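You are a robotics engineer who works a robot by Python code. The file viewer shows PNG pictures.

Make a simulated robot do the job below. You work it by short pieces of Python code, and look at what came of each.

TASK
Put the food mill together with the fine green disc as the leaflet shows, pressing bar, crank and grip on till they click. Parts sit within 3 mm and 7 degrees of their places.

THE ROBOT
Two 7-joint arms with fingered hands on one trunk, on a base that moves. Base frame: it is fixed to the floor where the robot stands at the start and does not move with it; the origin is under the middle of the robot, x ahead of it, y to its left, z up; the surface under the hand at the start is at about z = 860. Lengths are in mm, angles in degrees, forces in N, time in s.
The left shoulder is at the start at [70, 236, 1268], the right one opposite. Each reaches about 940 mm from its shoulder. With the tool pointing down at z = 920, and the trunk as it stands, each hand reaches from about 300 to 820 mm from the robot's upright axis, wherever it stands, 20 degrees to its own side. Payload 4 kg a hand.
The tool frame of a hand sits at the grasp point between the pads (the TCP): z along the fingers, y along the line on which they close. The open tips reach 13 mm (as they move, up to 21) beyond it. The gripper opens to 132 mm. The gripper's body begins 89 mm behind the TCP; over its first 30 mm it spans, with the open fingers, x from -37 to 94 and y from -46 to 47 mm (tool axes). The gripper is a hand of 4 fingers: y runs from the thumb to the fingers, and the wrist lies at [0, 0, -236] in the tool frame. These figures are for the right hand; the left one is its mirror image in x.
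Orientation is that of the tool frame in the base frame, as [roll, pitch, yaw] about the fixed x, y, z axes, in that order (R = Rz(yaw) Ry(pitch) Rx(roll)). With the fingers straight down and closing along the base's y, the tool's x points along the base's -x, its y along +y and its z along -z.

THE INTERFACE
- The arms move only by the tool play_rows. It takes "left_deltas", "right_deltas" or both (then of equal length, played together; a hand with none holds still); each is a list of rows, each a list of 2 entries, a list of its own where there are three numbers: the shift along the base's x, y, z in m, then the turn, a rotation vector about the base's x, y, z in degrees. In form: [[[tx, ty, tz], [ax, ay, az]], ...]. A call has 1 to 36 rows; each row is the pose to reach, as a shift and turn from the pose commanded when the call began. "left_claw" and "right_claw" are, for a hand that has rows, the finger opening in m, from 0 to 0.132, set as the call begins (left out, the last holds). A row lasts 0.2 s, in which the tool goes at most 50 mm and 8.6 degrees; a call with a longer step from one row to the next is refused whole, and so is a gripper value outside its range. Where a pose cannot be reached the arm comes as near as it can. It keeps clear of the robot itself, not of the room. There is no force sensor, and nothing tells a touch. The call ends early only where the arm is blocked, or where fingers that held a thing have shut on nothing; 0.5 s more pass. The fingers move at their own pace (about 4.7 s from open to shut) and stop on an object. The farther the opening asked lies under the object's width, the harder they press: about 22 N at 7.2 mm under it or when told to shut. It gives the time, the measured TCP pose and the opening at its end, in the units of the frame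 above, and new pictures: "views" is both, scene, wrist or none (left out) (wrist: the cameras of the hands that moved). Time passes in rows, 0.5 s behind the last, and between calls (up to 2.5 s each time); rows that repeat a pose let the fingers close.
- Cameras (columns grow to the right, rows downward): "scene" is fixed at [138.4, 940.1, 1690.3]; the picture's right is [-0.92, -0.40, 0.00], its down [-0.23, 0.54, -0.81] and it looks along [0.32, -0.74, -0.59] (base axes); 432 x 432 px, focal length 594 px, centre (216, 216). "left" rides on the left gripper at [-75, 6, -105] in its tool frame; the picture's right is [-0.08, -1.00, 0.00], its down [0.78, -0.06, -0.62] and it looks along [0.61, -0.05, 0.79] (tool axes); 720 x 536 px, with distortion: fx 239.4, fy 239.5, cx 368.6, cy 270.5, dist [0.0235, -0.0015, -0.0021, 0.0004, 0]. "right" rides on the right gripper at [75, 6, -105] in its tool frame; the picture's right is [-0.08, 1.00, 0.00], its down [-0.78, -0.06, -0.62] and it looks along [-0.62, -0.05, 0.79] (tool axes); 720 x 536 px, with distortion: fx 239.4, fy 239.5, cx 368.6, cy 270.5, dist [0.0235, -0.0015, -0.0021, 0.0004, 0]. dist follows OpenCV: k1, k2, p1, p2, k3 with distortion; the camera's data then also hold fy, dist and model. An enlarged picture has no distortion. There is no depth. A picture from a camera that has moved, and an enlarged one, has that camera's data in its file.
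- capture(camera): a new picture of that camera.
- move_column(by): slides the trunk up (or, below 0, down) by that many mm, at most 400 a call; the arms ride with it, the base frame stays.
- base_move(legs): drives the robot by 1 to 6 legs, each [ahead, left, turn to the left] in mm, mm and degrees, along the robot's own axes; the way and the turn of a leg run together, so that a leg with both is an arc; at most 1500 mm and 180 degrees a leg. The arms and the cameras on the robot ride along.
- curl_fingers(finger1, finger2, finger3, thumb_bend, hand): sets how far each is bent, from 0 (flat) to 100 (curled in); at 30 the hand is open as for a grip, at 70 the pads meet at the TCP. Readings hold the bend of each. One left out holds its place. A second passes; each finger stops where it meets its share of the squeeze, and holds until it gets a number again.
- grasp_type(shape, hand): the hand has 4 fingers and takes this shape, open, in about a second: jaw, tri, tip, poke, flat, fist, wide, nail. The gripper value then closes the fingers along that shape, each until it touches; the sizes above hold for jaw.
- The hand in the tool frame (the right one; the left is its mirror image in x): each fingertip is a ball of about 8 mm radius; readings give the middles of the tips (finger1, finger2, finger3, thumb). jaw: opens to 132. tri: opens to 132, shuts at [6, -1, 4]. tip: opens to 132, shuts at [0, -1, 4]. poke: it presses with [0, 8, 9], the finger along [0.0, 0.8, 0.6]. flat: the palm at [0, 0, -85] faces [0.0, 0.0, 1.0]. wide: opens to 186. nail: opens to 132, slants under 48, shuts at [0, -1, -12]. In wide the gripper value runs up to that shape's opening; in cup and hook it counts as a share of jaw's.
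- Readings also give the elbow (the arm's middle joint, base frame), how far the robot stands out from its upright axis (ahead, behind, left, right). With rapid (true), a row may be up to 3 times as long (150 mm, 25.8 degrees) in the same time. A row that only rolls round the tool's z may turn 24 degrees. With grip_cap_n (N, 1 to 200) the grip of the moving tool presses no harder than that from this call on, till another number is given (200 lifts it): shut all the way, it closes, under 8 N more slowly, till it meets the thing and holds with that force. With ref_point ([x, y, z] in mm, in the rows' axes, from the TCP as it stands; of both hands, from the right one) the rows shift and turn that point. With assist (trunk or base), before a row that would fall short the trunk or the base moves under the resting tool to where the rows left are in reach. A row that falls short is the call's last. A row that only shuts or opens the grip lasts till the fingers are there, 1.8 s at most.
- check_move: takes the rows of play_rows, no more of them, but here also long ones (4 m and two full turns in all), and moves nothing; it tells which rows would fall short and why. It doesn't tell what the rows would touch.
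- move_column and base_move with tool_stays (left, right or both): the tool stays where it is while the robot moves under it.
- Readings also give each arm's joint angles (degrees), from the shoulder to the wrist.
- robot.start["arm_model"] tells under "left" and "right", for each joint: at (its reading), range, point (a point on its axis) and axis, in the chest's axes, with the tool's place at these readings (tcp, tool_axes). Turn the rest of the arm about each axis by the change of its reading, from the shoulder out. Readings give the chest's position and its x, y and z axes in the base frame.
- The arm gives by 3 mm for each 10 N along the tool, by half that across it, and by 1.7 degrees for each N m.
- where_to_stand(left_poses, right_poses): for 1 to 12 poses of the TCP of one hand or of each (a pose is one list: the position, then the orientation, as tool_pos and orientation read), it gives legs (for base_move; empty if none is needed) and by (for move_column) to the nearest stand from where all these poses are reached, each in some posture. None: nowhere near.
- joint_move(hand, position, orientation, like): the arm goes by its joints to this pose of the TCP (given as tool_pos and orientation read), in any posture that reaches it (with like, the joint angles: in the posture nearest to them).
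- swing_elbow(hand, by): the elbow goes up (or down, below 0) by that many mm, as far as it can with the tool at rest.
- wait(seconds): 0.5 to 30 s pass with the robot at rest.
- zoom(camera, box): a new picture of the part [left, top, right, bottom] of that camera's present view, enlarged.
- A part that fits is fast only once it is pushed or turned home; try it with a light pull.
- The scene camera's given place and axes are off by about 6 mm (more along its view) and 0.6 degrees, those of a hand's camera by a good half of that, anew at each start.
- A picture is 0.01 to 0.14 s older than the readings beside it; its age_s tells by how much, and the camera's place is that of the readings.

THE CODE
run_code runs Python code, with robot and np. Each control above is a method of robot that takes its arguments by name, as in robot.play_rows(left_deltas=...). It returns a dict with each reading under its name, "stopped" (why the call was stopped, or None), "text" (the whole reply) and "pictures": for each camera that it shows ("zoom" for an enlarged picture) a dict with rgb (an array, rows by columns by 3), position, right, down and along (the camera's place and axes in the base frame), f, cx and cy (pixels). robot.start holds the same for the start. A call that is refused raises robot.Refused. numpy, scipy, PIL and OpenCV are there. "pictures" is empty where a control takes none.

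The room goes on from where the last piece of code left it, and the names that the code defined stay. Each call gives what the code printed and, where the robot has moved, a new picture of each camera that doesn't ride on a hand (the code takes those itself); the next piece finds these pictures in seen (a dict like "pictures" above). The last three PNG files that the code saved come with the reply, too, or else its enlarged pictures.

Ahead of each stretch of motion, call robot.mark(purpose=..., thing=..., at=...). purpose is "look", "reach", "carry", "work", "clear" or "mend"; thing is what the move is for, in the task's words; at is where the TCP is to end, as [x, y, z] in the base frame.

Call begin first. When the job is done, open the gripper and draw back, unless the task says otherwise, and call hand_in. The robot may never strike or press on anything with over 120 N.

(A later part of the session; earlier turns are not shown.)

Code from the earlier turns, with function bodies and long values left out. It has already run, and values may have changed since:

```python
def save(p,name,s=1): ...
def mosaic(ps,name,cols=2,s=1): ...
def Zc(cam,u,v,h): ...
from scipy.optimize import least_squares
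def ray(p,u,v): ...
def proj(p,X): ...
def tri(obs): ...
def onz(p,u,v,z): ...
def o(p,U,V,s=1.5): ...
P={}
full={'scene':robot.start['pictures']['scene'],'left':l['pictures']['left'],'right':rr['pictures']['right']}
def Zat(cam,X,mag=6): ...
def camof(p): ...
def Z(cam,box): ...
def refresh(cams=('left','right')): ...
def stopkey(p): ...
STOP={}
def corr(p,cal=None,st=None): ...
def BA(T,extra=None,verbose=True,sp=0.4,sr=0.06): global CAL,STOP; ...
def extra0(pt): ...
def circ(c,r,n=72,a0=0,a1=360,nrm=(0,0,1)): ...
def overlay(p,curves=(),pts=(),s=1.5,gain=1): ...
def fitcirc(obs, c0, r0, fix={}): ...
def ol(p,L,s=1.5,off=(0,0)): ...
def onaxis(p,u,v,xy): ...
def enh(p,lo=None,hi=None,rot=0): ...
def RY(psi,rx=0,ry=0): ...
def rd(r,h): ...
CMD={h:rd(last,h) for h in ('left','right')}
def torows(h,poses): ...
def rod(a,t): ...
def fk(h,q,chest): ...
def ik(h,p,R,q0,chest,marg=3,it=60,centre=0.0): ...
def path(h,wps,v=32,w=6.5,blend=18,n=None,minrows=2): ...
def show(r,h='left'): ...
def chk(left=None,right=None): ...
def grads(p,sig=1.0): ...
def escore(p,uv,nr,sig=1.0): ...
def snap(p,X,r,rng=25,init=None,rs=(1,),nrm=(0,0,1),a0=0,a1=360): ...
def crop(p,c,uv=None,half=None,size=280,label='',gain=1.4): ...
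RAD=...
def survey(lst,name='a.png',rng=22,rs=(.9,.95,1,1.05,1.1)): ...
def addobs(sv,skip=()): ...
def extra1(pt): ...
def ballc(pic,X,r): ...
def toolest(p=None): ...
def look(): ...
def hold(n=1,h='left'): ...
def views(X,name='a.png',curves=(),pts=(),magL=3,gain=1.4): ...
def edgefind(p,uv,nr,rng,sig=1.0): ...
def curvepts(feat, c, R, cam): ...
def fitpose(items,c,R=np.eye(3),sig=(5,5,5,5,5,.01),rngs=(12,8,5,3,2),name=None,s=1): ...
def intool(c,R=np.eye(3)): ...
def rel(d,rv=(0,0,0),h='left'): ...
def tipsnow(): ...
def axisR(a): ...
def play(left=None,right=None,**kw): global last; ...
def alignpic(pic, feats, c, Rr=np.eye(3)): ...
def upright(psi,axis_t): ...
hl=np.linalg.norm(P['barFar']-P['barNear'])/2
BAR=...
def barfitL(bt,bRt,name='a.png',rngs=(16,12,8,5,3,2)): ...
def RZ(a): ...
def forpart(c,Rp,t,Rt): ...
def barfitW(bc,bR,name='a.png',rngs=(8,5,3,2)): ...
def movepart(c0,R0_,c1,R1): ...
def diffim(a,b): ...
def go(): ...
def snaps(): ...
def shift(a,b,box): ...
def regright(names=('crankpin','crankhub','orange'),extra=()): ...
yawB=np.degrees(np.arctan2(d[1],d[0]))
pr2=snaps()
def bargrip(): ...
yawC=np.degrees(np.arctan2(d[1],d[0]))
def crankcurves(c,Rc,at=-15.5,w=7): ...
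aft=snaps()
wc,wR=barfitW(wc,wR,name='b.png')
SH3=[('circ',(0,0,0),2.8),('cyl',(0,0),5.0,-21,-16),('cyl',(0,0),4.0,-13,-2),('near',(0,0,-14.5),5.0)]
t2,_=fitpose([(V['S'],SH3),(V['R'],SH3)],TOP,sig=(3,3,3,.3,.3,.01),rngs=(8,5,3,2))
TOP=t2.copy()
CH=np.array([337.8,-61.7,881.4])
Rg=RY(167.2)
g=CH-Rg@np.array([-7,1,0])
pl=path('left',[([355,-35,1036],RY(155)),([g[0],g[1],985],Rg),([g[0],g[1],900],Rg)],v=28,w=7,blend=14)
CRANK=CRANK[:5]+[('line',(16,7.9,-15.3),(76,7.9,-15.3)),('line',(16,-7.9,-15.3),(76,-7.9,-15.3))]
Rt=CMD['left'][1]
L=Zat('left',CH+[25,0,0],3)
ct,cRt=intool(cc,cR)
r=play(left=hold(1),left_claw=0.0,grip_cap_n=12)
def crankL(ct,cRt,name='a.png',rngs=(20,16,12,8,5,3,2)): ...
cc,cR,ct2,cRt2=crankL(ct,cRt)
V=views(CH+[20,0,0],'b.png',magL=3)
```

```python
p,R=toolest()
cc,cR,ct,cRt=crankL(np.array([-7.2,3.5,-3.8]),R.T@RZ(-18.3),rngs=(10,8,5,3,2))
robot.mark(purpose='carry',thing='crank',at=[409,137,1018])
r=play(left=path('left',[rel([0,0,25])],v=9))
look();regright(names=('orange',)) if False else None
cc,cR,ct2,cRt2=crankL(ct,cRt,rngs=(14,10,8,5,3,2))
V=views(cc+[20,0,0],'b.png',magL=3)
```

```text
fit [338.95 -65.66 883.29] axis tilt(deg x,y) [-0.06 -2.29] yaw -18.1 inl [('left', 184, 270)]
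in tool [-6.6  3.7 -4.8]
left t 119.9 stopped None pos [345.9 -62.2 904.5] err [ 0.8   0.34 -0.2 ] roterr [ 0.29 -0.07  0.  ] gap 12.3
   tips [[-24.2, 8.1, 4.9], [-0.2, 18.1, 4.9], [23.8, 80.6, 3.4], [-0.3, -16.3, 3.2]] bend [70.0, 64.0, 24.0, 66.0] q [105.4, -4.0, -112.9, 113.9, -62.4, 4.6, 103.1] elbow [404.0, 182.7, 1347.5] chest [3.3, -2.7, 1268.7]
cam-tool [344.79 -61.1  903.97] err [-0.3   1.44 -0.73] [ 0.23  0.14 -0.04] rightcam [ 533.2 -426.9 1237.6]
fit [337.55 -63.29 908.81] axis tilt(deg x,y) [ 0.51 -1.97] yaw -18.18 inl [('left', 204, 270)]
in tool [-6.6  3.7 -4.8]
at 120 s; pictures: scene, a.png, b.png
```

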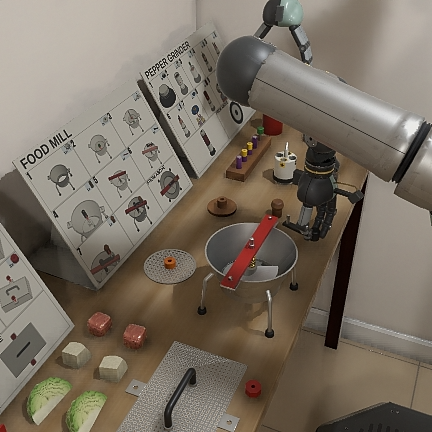

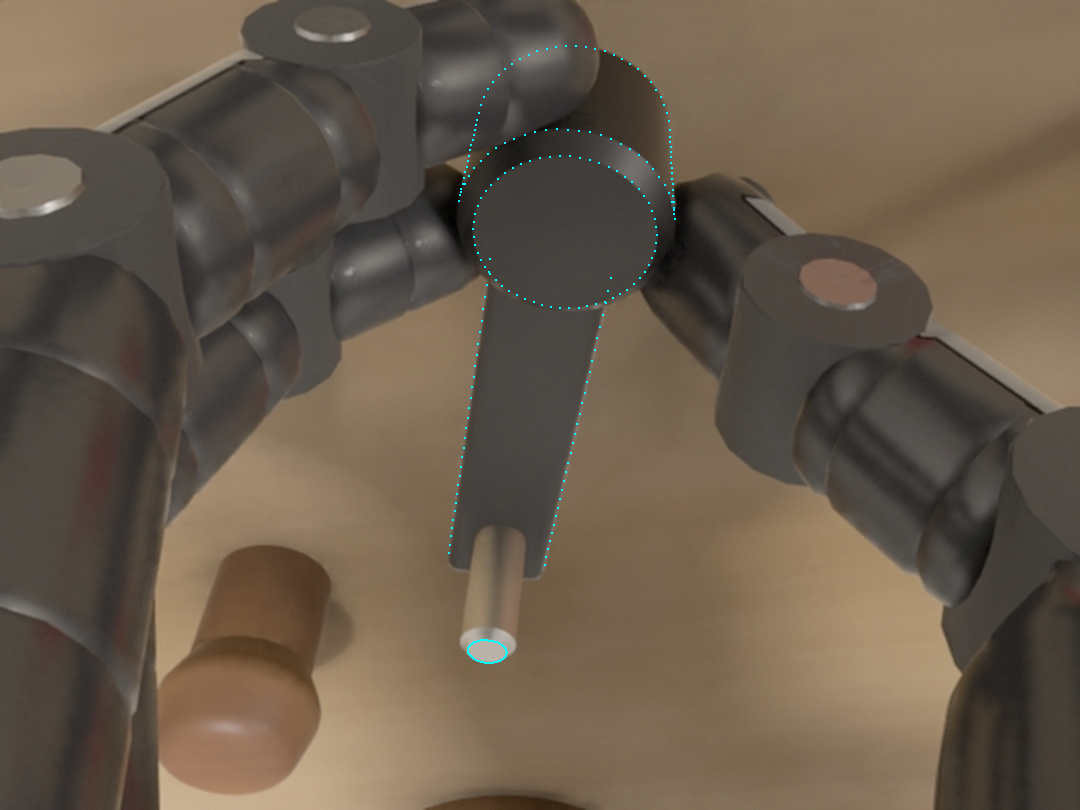

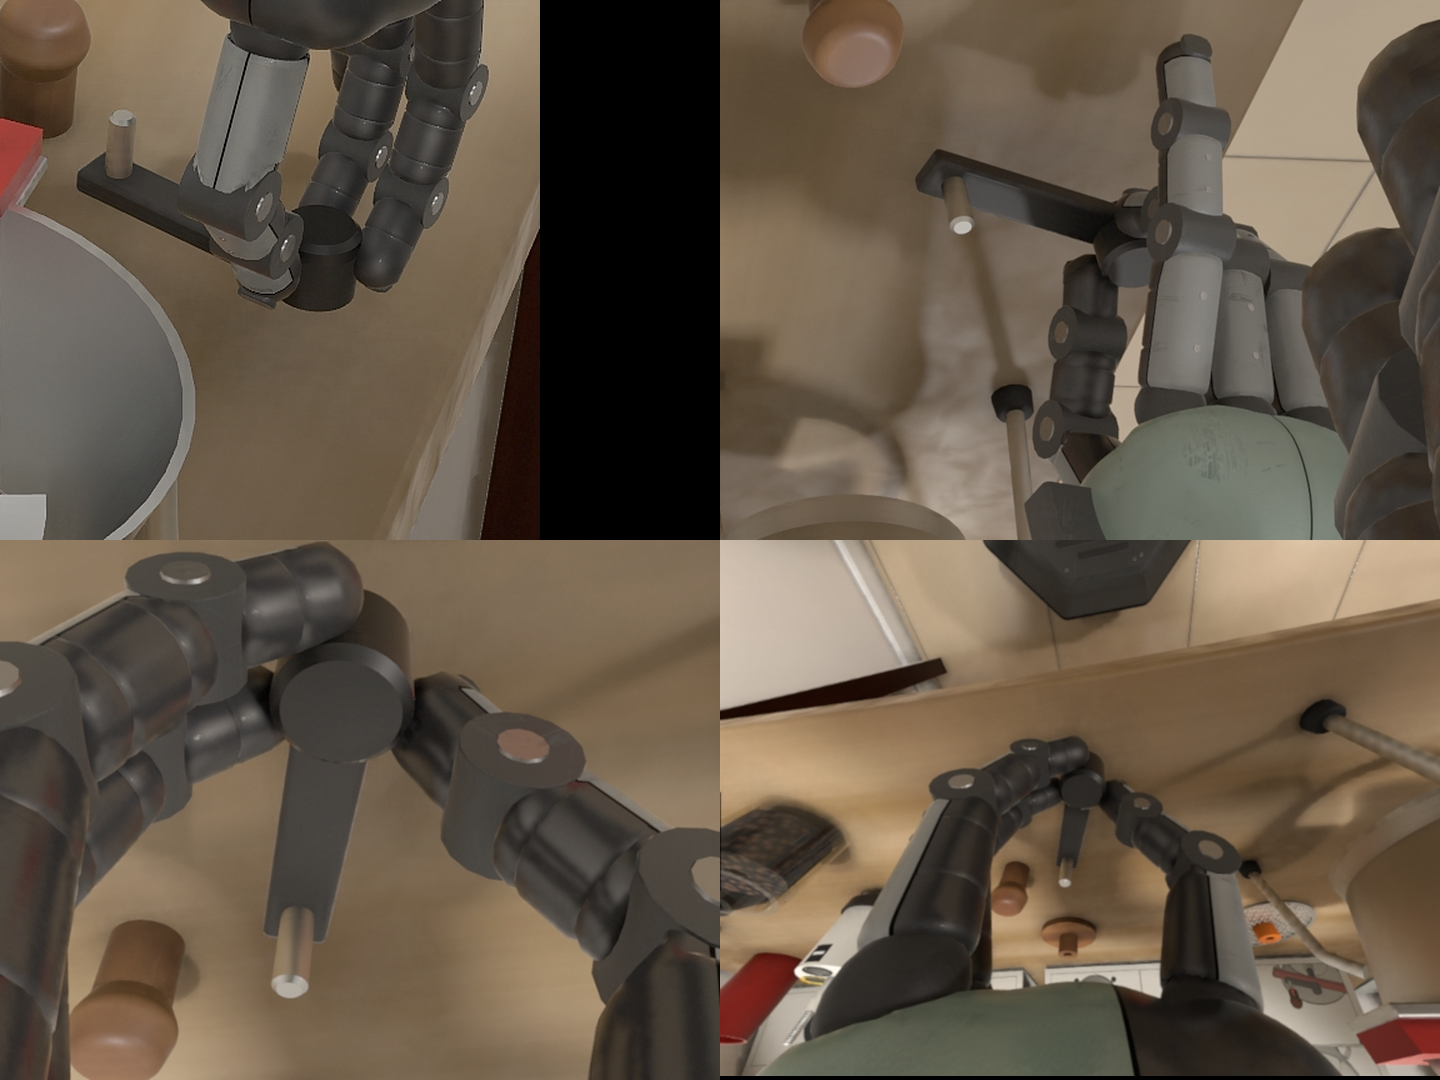

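```python
ct,cRt=ct2,cRt2
pl=path('left',[forpart([342,-55,1000],RZ(-25),ct,cRt),forpart([360,0,1052],RZ(-50),ct,cRt),forpart([TOP[0],TOP[1],1052],RZ(yawB),ct,cRt),forpart([TOP[0],TOP[1],1043],RZ(yawB),ct,cRt)],v=24,blend=9)
print(np.array([p+R@ct for p,R in pl]));assert chk(left=pl)
r=play(left=pl)
look()
P['barR']=wc+wR@[hl,0,0]
def regright2():
    # re-register the standing right camera on the fixed bar and the orange hub
    k=stopkey(full['right']);STOP.pop(k,None);ob=[]
    for n in ('orange','pinR'):
        p=Zat('right',P[n],6);b=snap(p,P[n],RAD[n],8);ob.append((p,P[n],b[1]))
    def f(x): return np.concatenate([proj(corr(p,None,{k:x}),X)-uv for p,X,uv in ob]+[(x-[.5,-.5,0,0,0,0])/np.array([.5,.5,.5,.2,.2,.1])*.3])
    res=least_squares(f,np.zeros(6));STOP[k]=res.x
    with np.printoptions(precision=2): print('right reg',res.x,res.fun[:-6])
regright2()
cc,cR,ct2,cRt2=crankL(ct,cRt,rngs=(14,10,8,5,3,2),name=None)
V=views(cc-[0,25,20],'b.png',magL=3)
wc_,wR_=fitpose([(V['S'],CRANK),(V['R'],CRANK)],cc,cR,sig=(3,3,3,1,1,1),rngs=(10,8,5,3,2),name='a.png');print('bottom',wc_-22*wR_[:,2])
t2,_=fitpose([(V['S'],SH3),(V['R'],SH3)],TOP,sig=(3,3,3,.3,.3,.01),rngs=(8,5,3,2))
tl,_=fitpose([(V['L'],BAR)],wc,wR,sig=(3,3,3,.05,.05,.5),rngs=(12,8,5,3,2));print('left-frame offset',tl-wc,'bottom',cc-22*cR[:,2]-(tl-wc))
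```

```text
[[ 338.1  -64.1  915.4]
 [ 338.9  -62.2  932.6]
 [ 339.9  -59.8  955.5]
 [ 341.   -57.3  978.4]
 [ 342.7  -52.8  999.5]
 [ 346.6  -40.5 1013.7]
 [ 351.1  -26.8 1026.7]
 [ 355.6  -13.  1039.6]
 [ 360.6    2.2 1050.3]
 [ 367.1   22.9 1052. ]
 [ 373.9   44.7 1052. ]
 [ 380.9   66.5 1052. ]
 [ 387.9   88.2 1052. ]
 [ 394.9  109.9 1052. ]
 [ 402.   131.3 1051.8]
 [ 405.8  142.6 1046.7]
 [ 406.4  144.4 1043. ]]
left t 123.8 stopped None pos [ 409.7  136.9 1039.9] err [-0.71 -1.13  1.75] roterr [-0.14 -0.23  0.21] gap 11.5
   tips [[-24.2, 8.1, 4.9], [-0.2, 18.1, 4.9], [23.0, 78.2, 3.6], [-0.3, -16.3, 3.2]] bend [70.0, 64.0, 26.0, 66.0] q [127.7, 33.2, -118.0, 128.2, -65.1, 21.9, 6.1] elbow [321.0, 400.8, 1445.8] chest [4.4, -2.0, 1267.6]
cam-tool [ 409.66  137.54 1036.6 ] err [-0.75 -0.49 -1.56] [ 0.   -0.31  0.08] rightcam [ 533.3 -426.5 1237.6]
right reg [ 0.4  -0.01 -0.61  0.02  0.1   0.42] [-0.06 -0.46  0.04  0.43]
fit [ 405.71  144.15 1041.45] axis tilt(deg x,y) [-0.6   1.25] yaw -91.36 inl [('left', 191, 270)]
in tool [-6.8  3.6 -4.9]
fit [ 405.42  145.13 1043.24] axis tilt(deg x,y) [-0.16  0.06] yaw -91.03 inl [('scene', 129, 270), ('right', 162, 270)]
bottom [ 405.5  145.1 1021.2]
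fit [ 406.53  145.42 1015.69] axis tilt(deg x,y) [0.02 0.02] yaw -0.0 inl [('scene', 70, 150), ('right', 68, 150)]
fit [406.68 144.19 991.32] axis tilt(deg x,y) [-0.33  0.02] yaw -91.5 inl [('left', 56, 330)]
left-frame offset [ 0.3 -0.2 -1.7] bottom [ 405.7  143.9 1021.2]
at 124 s; pictures: scene, b.png, a.png
```

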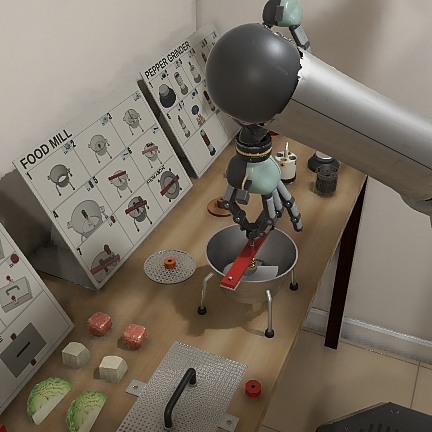

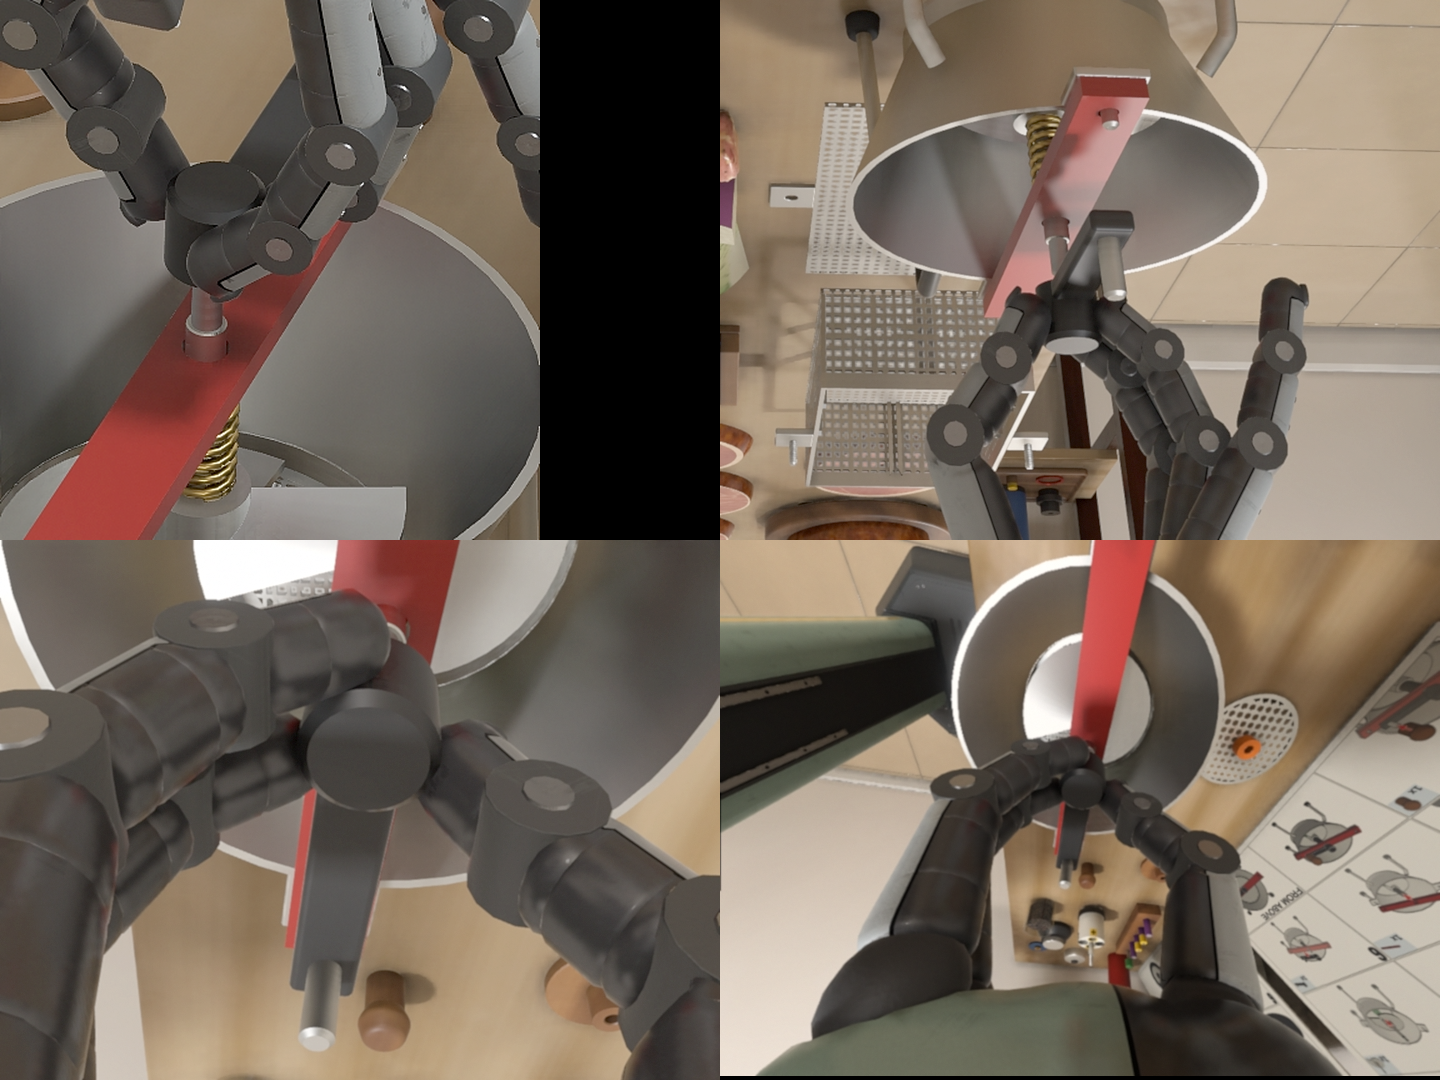

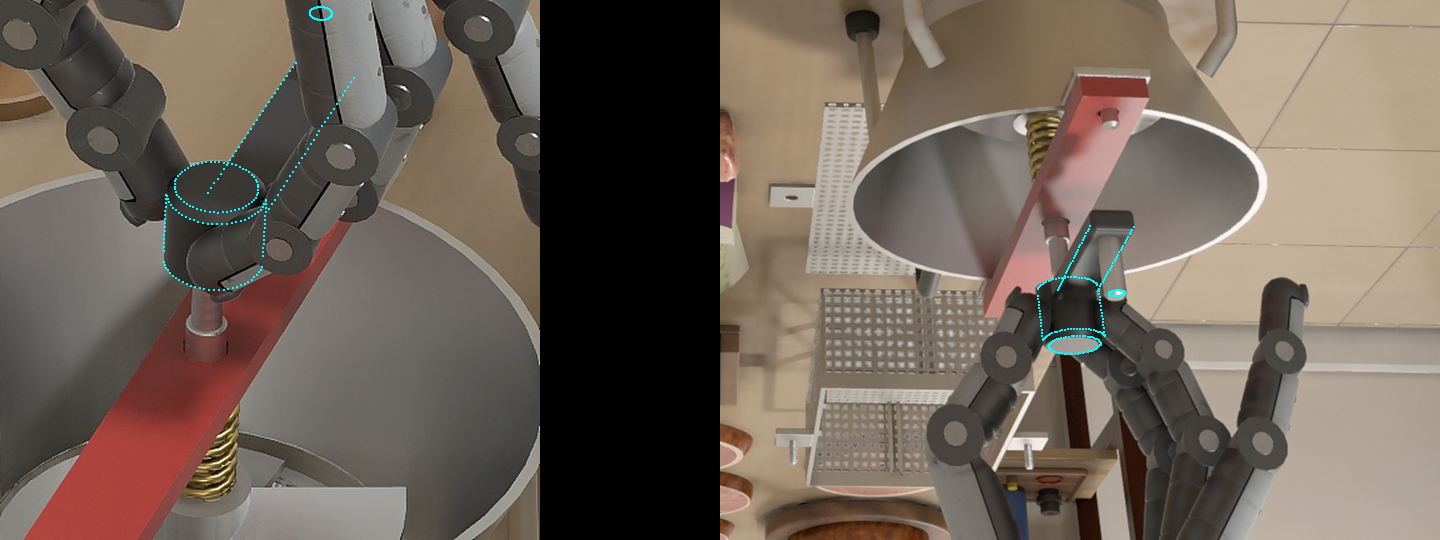

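```python
r=play(left=path('left',[rel([.9,.4,-4],[.3,.3,-.3]),rel([.9,.4,-18.5],[.3,.3,-.3])],v=3.5,blend=1))
look();regright2()
cc,cR,ct3,cRt3=crankL(ct2,cRt2,rngs=(14,10,8,5,3,2),name=None)
V=views(TOP-[0,25,10],'b.png',magL=3)
wc_,wR_=fitpose([(V['S'],CRANK),(V['R'],CRANK)],[TOP[0],TOP[1],1024.7],cR,sig=(3,3,3,1,1,1),rngs=(10,8,5,3,2),name='a.png');print('bottom',wc_-22*wR_[:,2])
```

```text
left t 125.6 stopped None pos [ 411.1  138.6 1020. ] err [-0.21  0.17  0.35] roterr [-0.08 -0.01  0.01] gap 11.8
   tips [[-23.5, 6.4, 5.3], [0.0, 16.4, 4.6], [23.0, 78.2, 3.6], [-0.3, -16.3, 3.2]] bend [70.0, 64.0, 26.0, 66.0] q [125.4, 32.4, -119.1, 127.2, -64.7, 20.1, 5.0] elbow [328.0, 399.3, 1437.5] chest [4.3, -1.9, 1267.6]
cam-tool [ 411.23  137.81 1020.7 ] err [-0.08 -0.62  1.05] [-0.01  0.2  -0.05] rightcam [ 533.6 -427.  1237.6]
right reg [ 0.19  0.05 -0.04 -0.03  0.17  0.42] [ 0.16 -0.38 -0.17  0.37]
fit [ 407.5   144.45 1025.82] axis tilt(deg x,y) [0.42 0.69] yaw -91.83 inl [('left', 199, 270)]
in tool [-6.8  3.5 -5. ]
fit [ 407.69  146.08 1025.97] axis tilt(deg x,y) [0.95 0.76] yaw -91.31 inl [('scene', 93, 270), ('right', 187, 270)]
bottom [ 407.3  145.8 1004. ]
at 126 s; pictures: scene, b.png, a.png
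```

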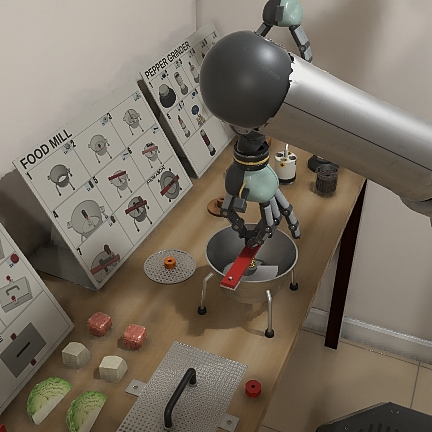

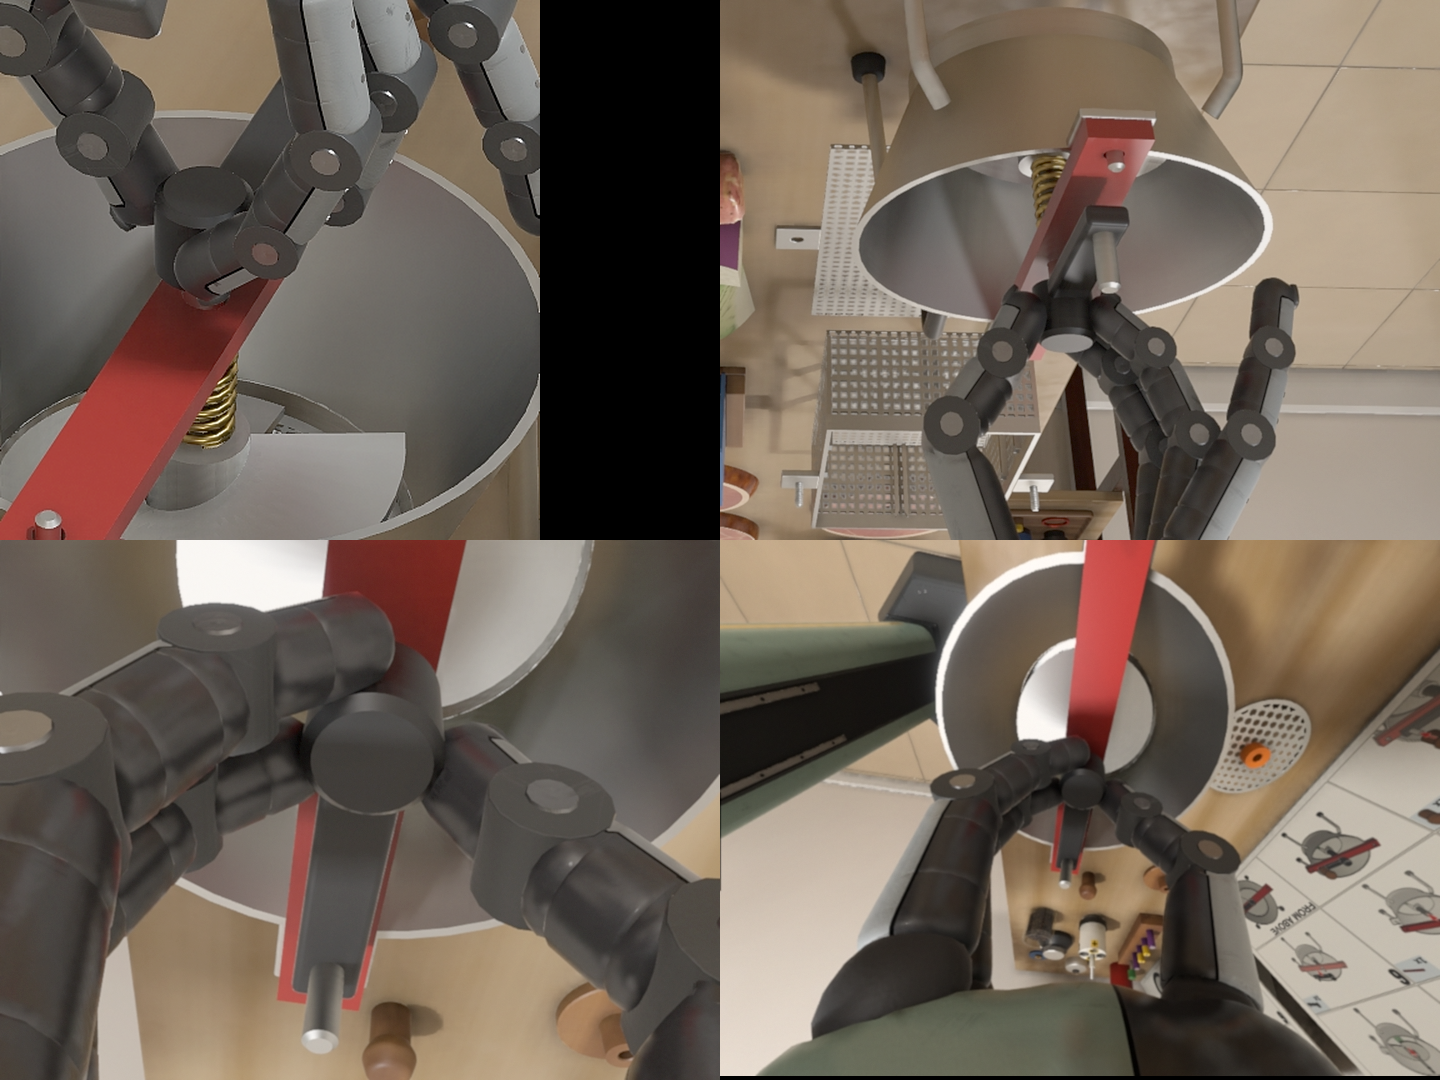

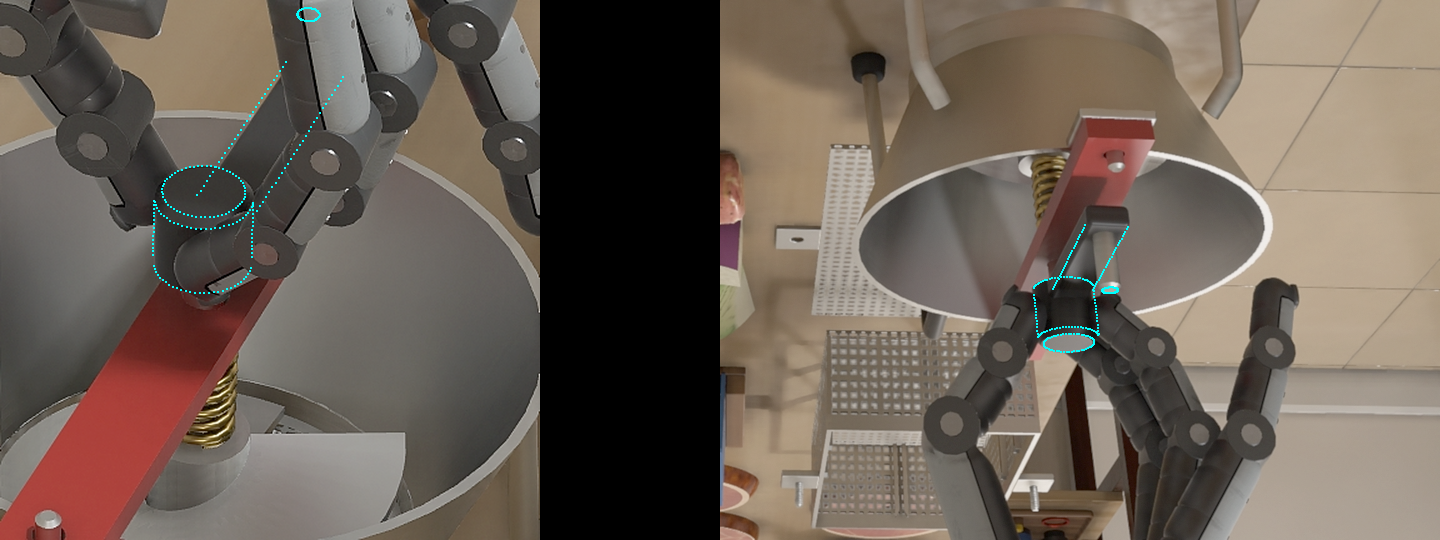

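```python
BARC,BARR=wc.copy(),wR.copy()
e=hl+12
BRr=BAR+[('line',(e,-11,-8),(e,11,-8),15),('line',(e,12,-1),(e,12,-7),8),('line',(e,-12,-1),(e,-12,-7),8)]
def regright3():
    k=stopkey(full['right']);STOP[k]=np.array([.6,-.5,-.3,-.04,.12,0])
    pic=Zat('right',BARC,6)
    c,_=fitpose([(pic,BRr)],BARC,BARR,sig=(3,.02,3,.01,.01,.01),rngs=(10,8,5,3,2))
    Rm=np.stack([pic['right'],pic['down'],pic['along']],1);STOP[k][:3]-=Rm.T@(c-BARC)
BLADEF=[('near',(0,0,0),12.9,100)]
def state(name='a.png',z=1023):
    regright3()
    S_=Zat('scene',TOP-[0,25,20],6);R_=Zat('right',TOP-[0,25,10],6)
    c,Rc=fitpose([(S_,CRANK),(R_,CRANK)],[TOP[0],TOP[1],z],RZ(yawB),sig=(3,3,3,2,2,2),rngs=(10,8,5,3,2),name=name)
    return c,Rc,S_,R_
robot.mark(purpose='work',thing='crank',at=[410.6,138,1016])
s0=state(z=1025.3)
r=play(left=path('left',[rel([-.7,-.3,-2.5]),rel([-.7,-.3,-12])],v=2.5,blend=.5),grip_cap_n=21)
look()
cc,cR,ct3,cRt3=crankL(ct3-[0,0,1.5],cRt3,rngs=(14,10,8,5,3,2),name='c.png')
s1=state()
mosaic([diffim(s0[2],s1[2])],'b.png',1,2)
```

```text
fit [405.91 144.39 993.09] axis tilt(deg x,y) [-0.33  0.02] yaw -91.32 inl [('right', 157, 361)]
fit [ 407.59  145.26 1025.28] axis tilt(deg x,y) [0.99 0.51] yaw -91.79 inl [('scene', 120, 270), ('right', 190, 270)]
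left t 127.2 stopped None pos [ 411.   136.5 1015.7] err [ 0.39 -1.63  8.05] roterr [ 0.03 -0.1   0.01] gap 12.6
   tips [[-23.0, 5.4, 3.6], [0.6, 18.1, 4.1], [23.0, 78.2, 3.6], [-0.4, -13.7, 1.9]] bend [72.0, 65.0, 26.0, 66.0] q [125.3, 31.8, -120.2, 127.3, -63.5, 19.1, 5.3] elbow [332.8, 395.6, 1434.3] chest [3.0, -1.2, 1268.7]
cam-tool [ 411.67  136.23 1015.53] err [ 1.06 -1.9   7.88] [ 0.01 -0.2  -0.11] rightcam [ 532.6 -427.7 1238.9]
fit [ 407.23  142.92 1023.79] axis tilt(deg x,y) [-0.71 -2.09] yaw -92.6 inl [('left', 154, 270)]
in tool [-6.9  4.3 -8.2]
fit [406.53 144.39 994.02] axis tilt(deg x,y) [-0.33  0.02] yaw -91.32 inl [('right', 158, 361)]
fit [ 405.88  143.99 1023.23] axis tilt(deg x,y) [ 0.31 -0.42] yaw -92.52 inl [('scene', 98, 270), ('right', 183, 270)]
at 127 s; pictures: scene, c.png, a.png, b.png
```

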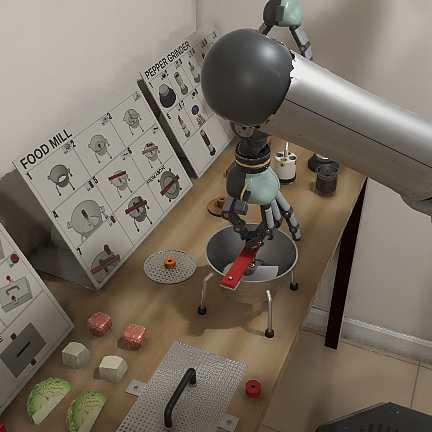

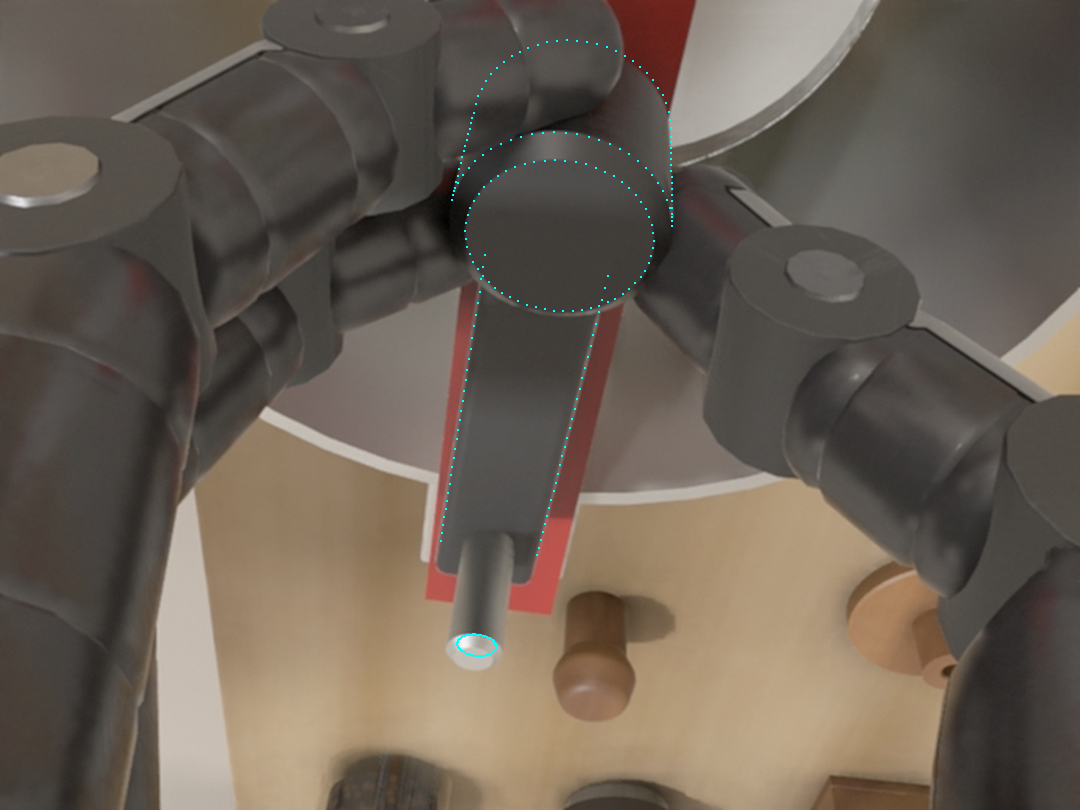

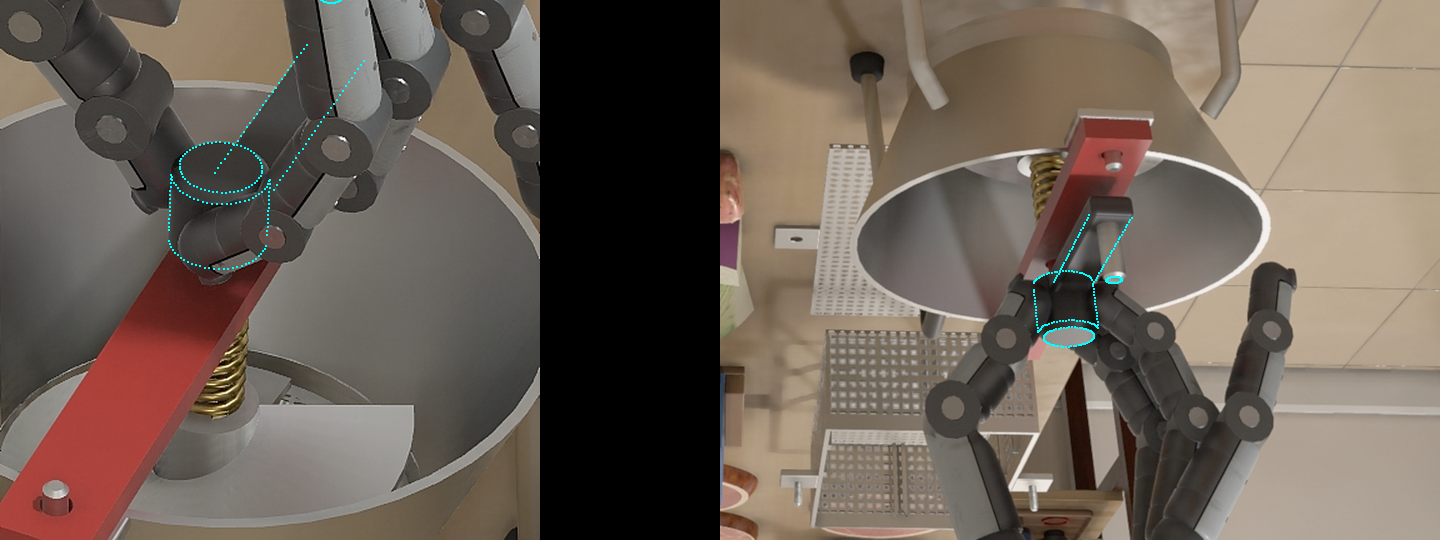

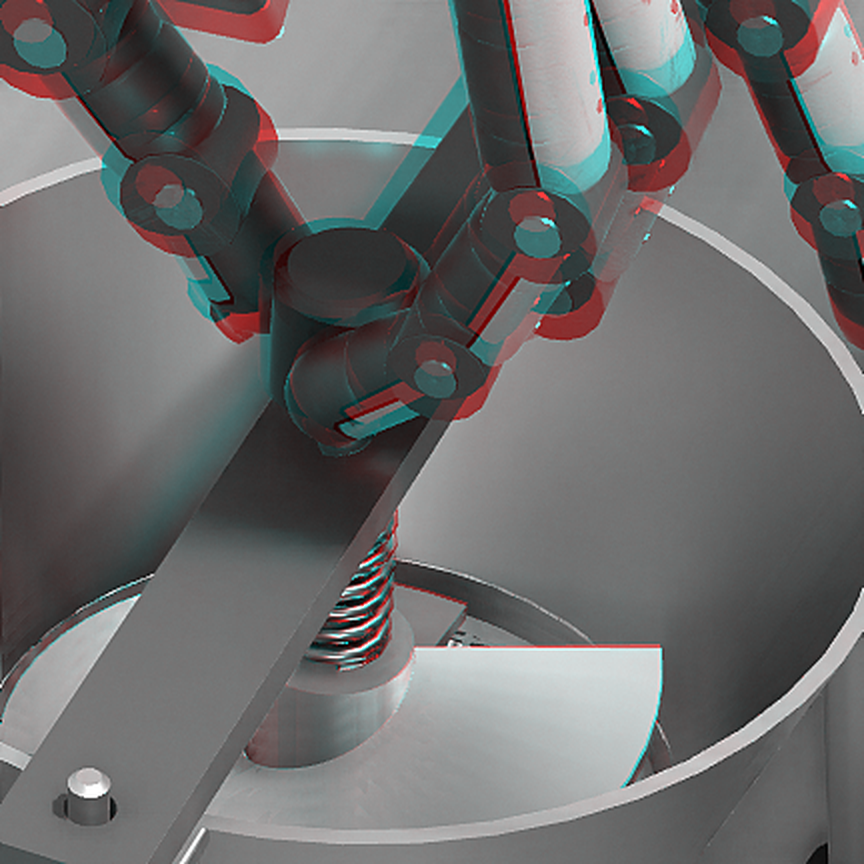

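```python
p0,Rr=CMD['left']
r=play(left=path('left',[([p0[0],p0[1],1014.6],Rr)],v=4))
look();s2=state()
r=play(left=hold(2)+path('left',[rel([0,0,4.8])],v=1.5),grip_cap_n=2)
look();s3=state(z=1024)
cc,cR,ct4,cRt4=crankL(ct3+[0,-.5,2.5],cRt2,rngs=(14,10,8,5,3,2),name=None)
mosaic([diffim(s2[2],s3[2])],'b.png',1,2)
with np.printoptions(precision=2): print('blade',shift(s2[2],s3[2],[305,308,350,345]),'bar',shift(s2[2],s3[2],[15,370,75,425]))
```

```text
left t 128.3 stopped None pos [ 409.2  136.5 1016.6] err [-1.41 -1.63  2.  ] roterr [0.02 0.1  0.  ] gap 11.5
   tips [[-23.0, 5.4, 3.6], [-0.2, 17.0, 5.5], [23.0, 78.2, 3.6], [-0.4, -13.7, 1.9]] bend [71.0, 65.0, 26.0, 66.0] q [125.4, 31.8, -120.0, 127.4, -63.7, 19.6, 5.5] elbow [332.1, 396.5, 1436.7] chest [3.4, -0.9, 1266.9]
cam-tool [ 410.63  135.58 1016.67] err [ 0.02 -2.55  2.07] [ 0.03  0.12 -0.01] rightcam [ 532.1 -426.2 1238.7]
fit [404.97 144.39 994.67] axis tilt(deg x,y) [-0.33  0.02] yaw -91.32 inl [('right', 164, 361)]
fit [ 405.24  143.37 1023.23] axis tilt(deg x,y) [-0.06 -0.73] yaw -92.72 inl [('scene', 106, 270), ('right', 183, 270)]
left t 130.1 stopped None pos [ 408.9  138.7 1018.9] err [-1.71  0.57 -0.5 ] roterr [-0.08  0.09  0.  ] gap 11.0
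   tips [[-23.1, 8.4, 4.5], [0.5, 18.7, 6.0], [22.8, 93.1, -5.4], [-0.3, -16.4, 3.8]] bend [70.0, 63.0, 12.0, 66.0] q [125.7, 32.2, -119.8, 127.6, -63.9, 19.8, 5.3] elbow [332.5, 397.8, 1432.1] chest [3.5, -1.4, 1267.6]
cam-tool [ 409.9   137.84 1018.74] err [-0.71 -0.3  -0.66] [-0.1   0.01 -0.18] rightcam [ 532.4 -426.1 1238.7]
fit [404.99 144.39 994.71] axis tilt(deg x,y) [-0.33  0.02] yaw -91.32 inl [('right', 163, 361)]
fit [ 405.44  144.38 1023.53] axis tilt(deg x,y) [-0.44  0.96] yaw -89.9 inl [('scene', 101, 270), ('right', 158, 270)]
fit [ 405.26  143.98 1024.49] axis tilt(deg x,y) [-1.29 -0.24] yaw -88.81 inl [('left', 191, 270)]
in tool [-6.4  4.5 -5.7]
blade [ 0.22 -4.  ] bar [ 0.01 -0.02]
at 130 s; pictures: scene, a.png, b.png
```

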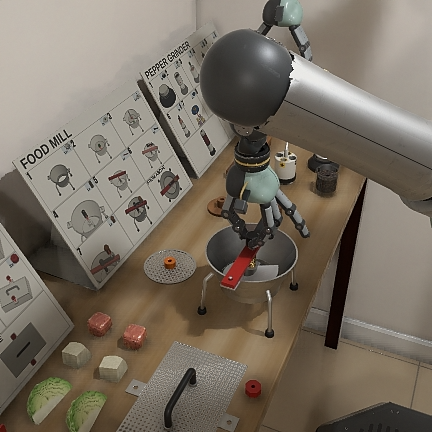

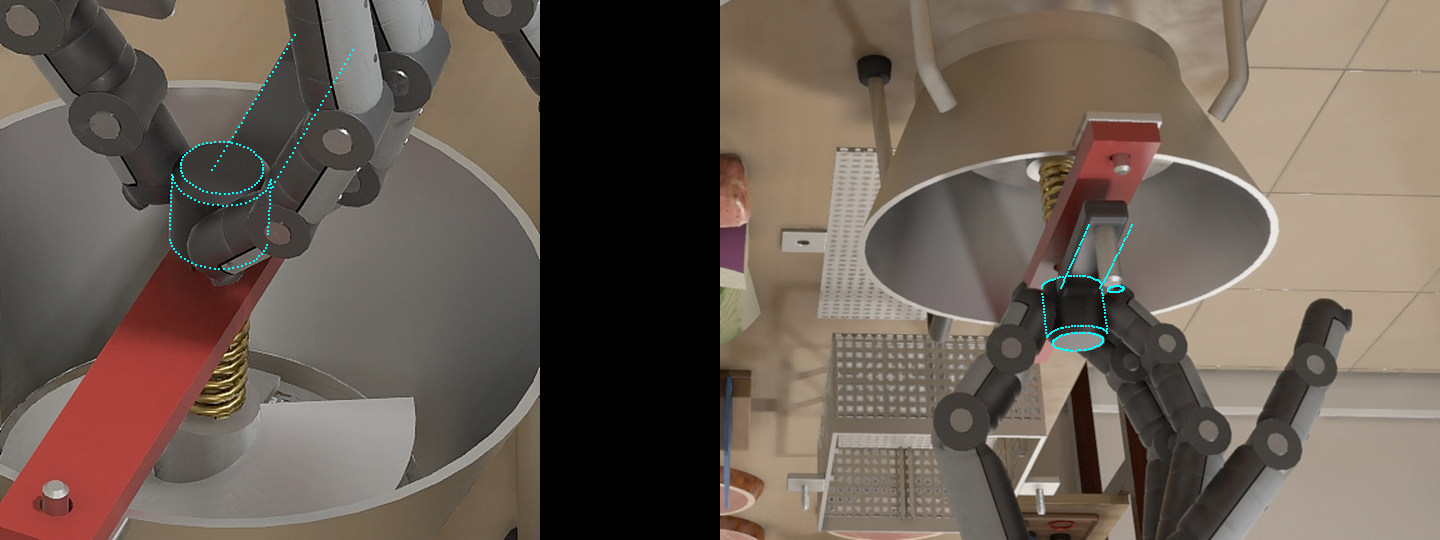

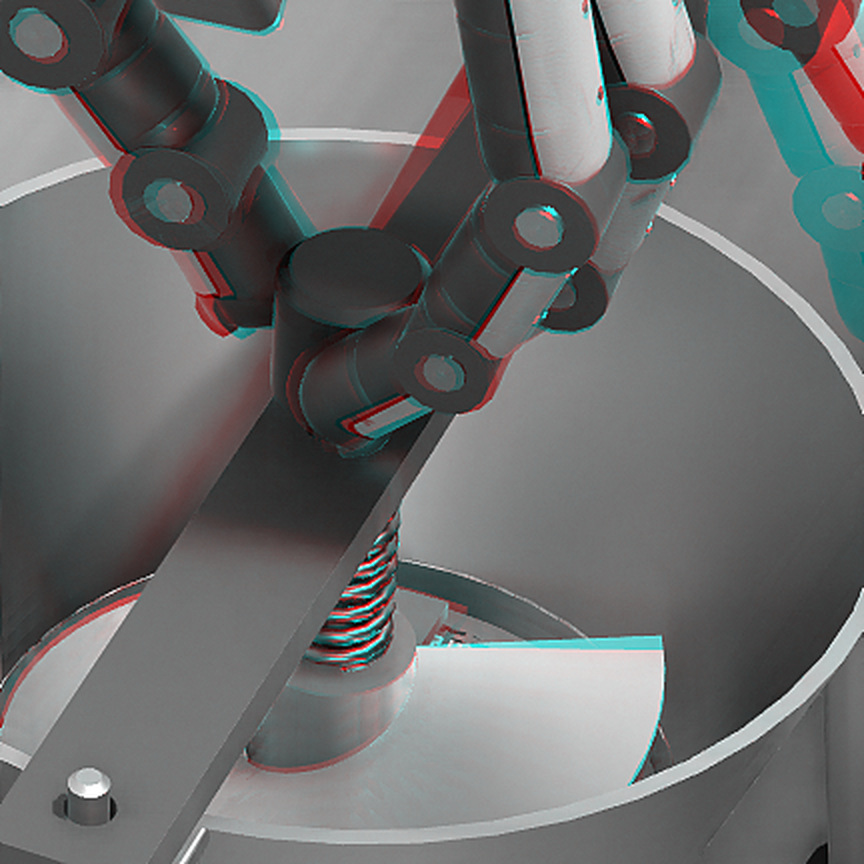

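```python
GP=np.array([447.0,-144.8,897.9])
robot.mark(purpose='clear',thing='crank',at=[410.6,138,1052])
p0,Rr=CMD['left']
r=play(left=[rel([0,0,-1])]*3+path('left',[(p0+[0,0,36],Rr)],v=18),left_claw=0.042,grip_cap_n=200)
look();s4=state(name='b.png')
robot.mark(purpose='reach',thing='grip',at=[448.5,-151.8,879])
Rg=RY(88);g=GP-Rg@np.array([-7,1.2,0])
pl=path('left',[([425,10,1055],Rg),([g[0],g[1]+1.5,975],Rg),([g[0],g[1]+1.5,915],Rg)],v=28,blend=12)
assert chk(left=pl)
r=play(left=pl)
look();p,R=toolest()
V=views(GP-[0,0,15],'a.png',magL=4)
cv=np.vstack([circ(GP-[0,0,38.3],11.5,150),circ(GP-[0,0,10],15.2,150),circ(GP,9,150)])
k=stopkey(full['right']);regright(names=('orange',))
mosaic([crop(V[k],proj(corr(V[k]),GP-[0,0,18]),u,half=h,size=520,gain=1.8) for uu in (0,1) for k,h in (('S',75),('R',100),('L',220)) for u in [proj(corr(V[k]),cv) if uu else None]],'c.png',3)
```

```text
left t 133.3 stopped None pos [ 409.7  137.8 1057.9] err [-0.91 -0.33  2.5 ] roterr [-0.08  0.09  0.  ] gap 40.9
   tips [[-22.5, 28.9, 4.9], [-0.3, 28.7, 5.6], [23.1, 102.8, -12.1], [0.0, -29.6, 4.3]] bend [57.0, 57.0, 0.0, 58.0] q [129.8, 33.3, -117.0, 127.3, -66.6, 25.6, 4.8] elbow [313.1, 403.6, 1453.9] chest [3.1, -1.5, 1267.6]
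cam-tool [ 410.33  138.17 1056.02] err [-0.28  0.03  0.62] [-0.08  0.05 -0.1 ] rightcam [ 532.2 -426.1 1238.7]
fit [404.98 144.39 994.8 ] axis tilt(deg x,y) [-0.33  0.02] yaw -91.32 inl [('right', 255, 361)]
fit [ 405.91  145.17 1023.09] axis tilt(deg x,y) [ 0.33 -0.53] yaw -90.57 inl [('scene', 134, 270), ('right', 130, 270)]
left t 137.0 stopped None pos [ 446.9 -149.6  915.6] err [-1.05  0.74  0.6 ] roterr [ 0.1 -0.   0.2] gap 40.9
   tips [[-22.5, 28.9, 4.9], [-0.3, 28.7, 5.6], [23.1, 102.8, -12.1], [0.0, -29.6, 4.3]] bend [57.0, 57.0, 0.0, 58.0] q [108.8, -17.3, -119.3, 83.2, -56.9, 21.5, 10.5] elbow [382.6, 105.8, 1358.4] chest [4.5, -3.3, 1268.4]
cam-tool [ 448.75 -150.54  917.07] err [ 0.8  -0.2   2.07] [-0.05 -0.04  0.24] rightcam [ 532.2 -426.7 1238.5]
right reg [ 0.03 -0.13  0.02  0.14  0.03  0.01] [ 0.   -0.01]
at 137 s; pictures: scene, b.png, a.png, c.png
```

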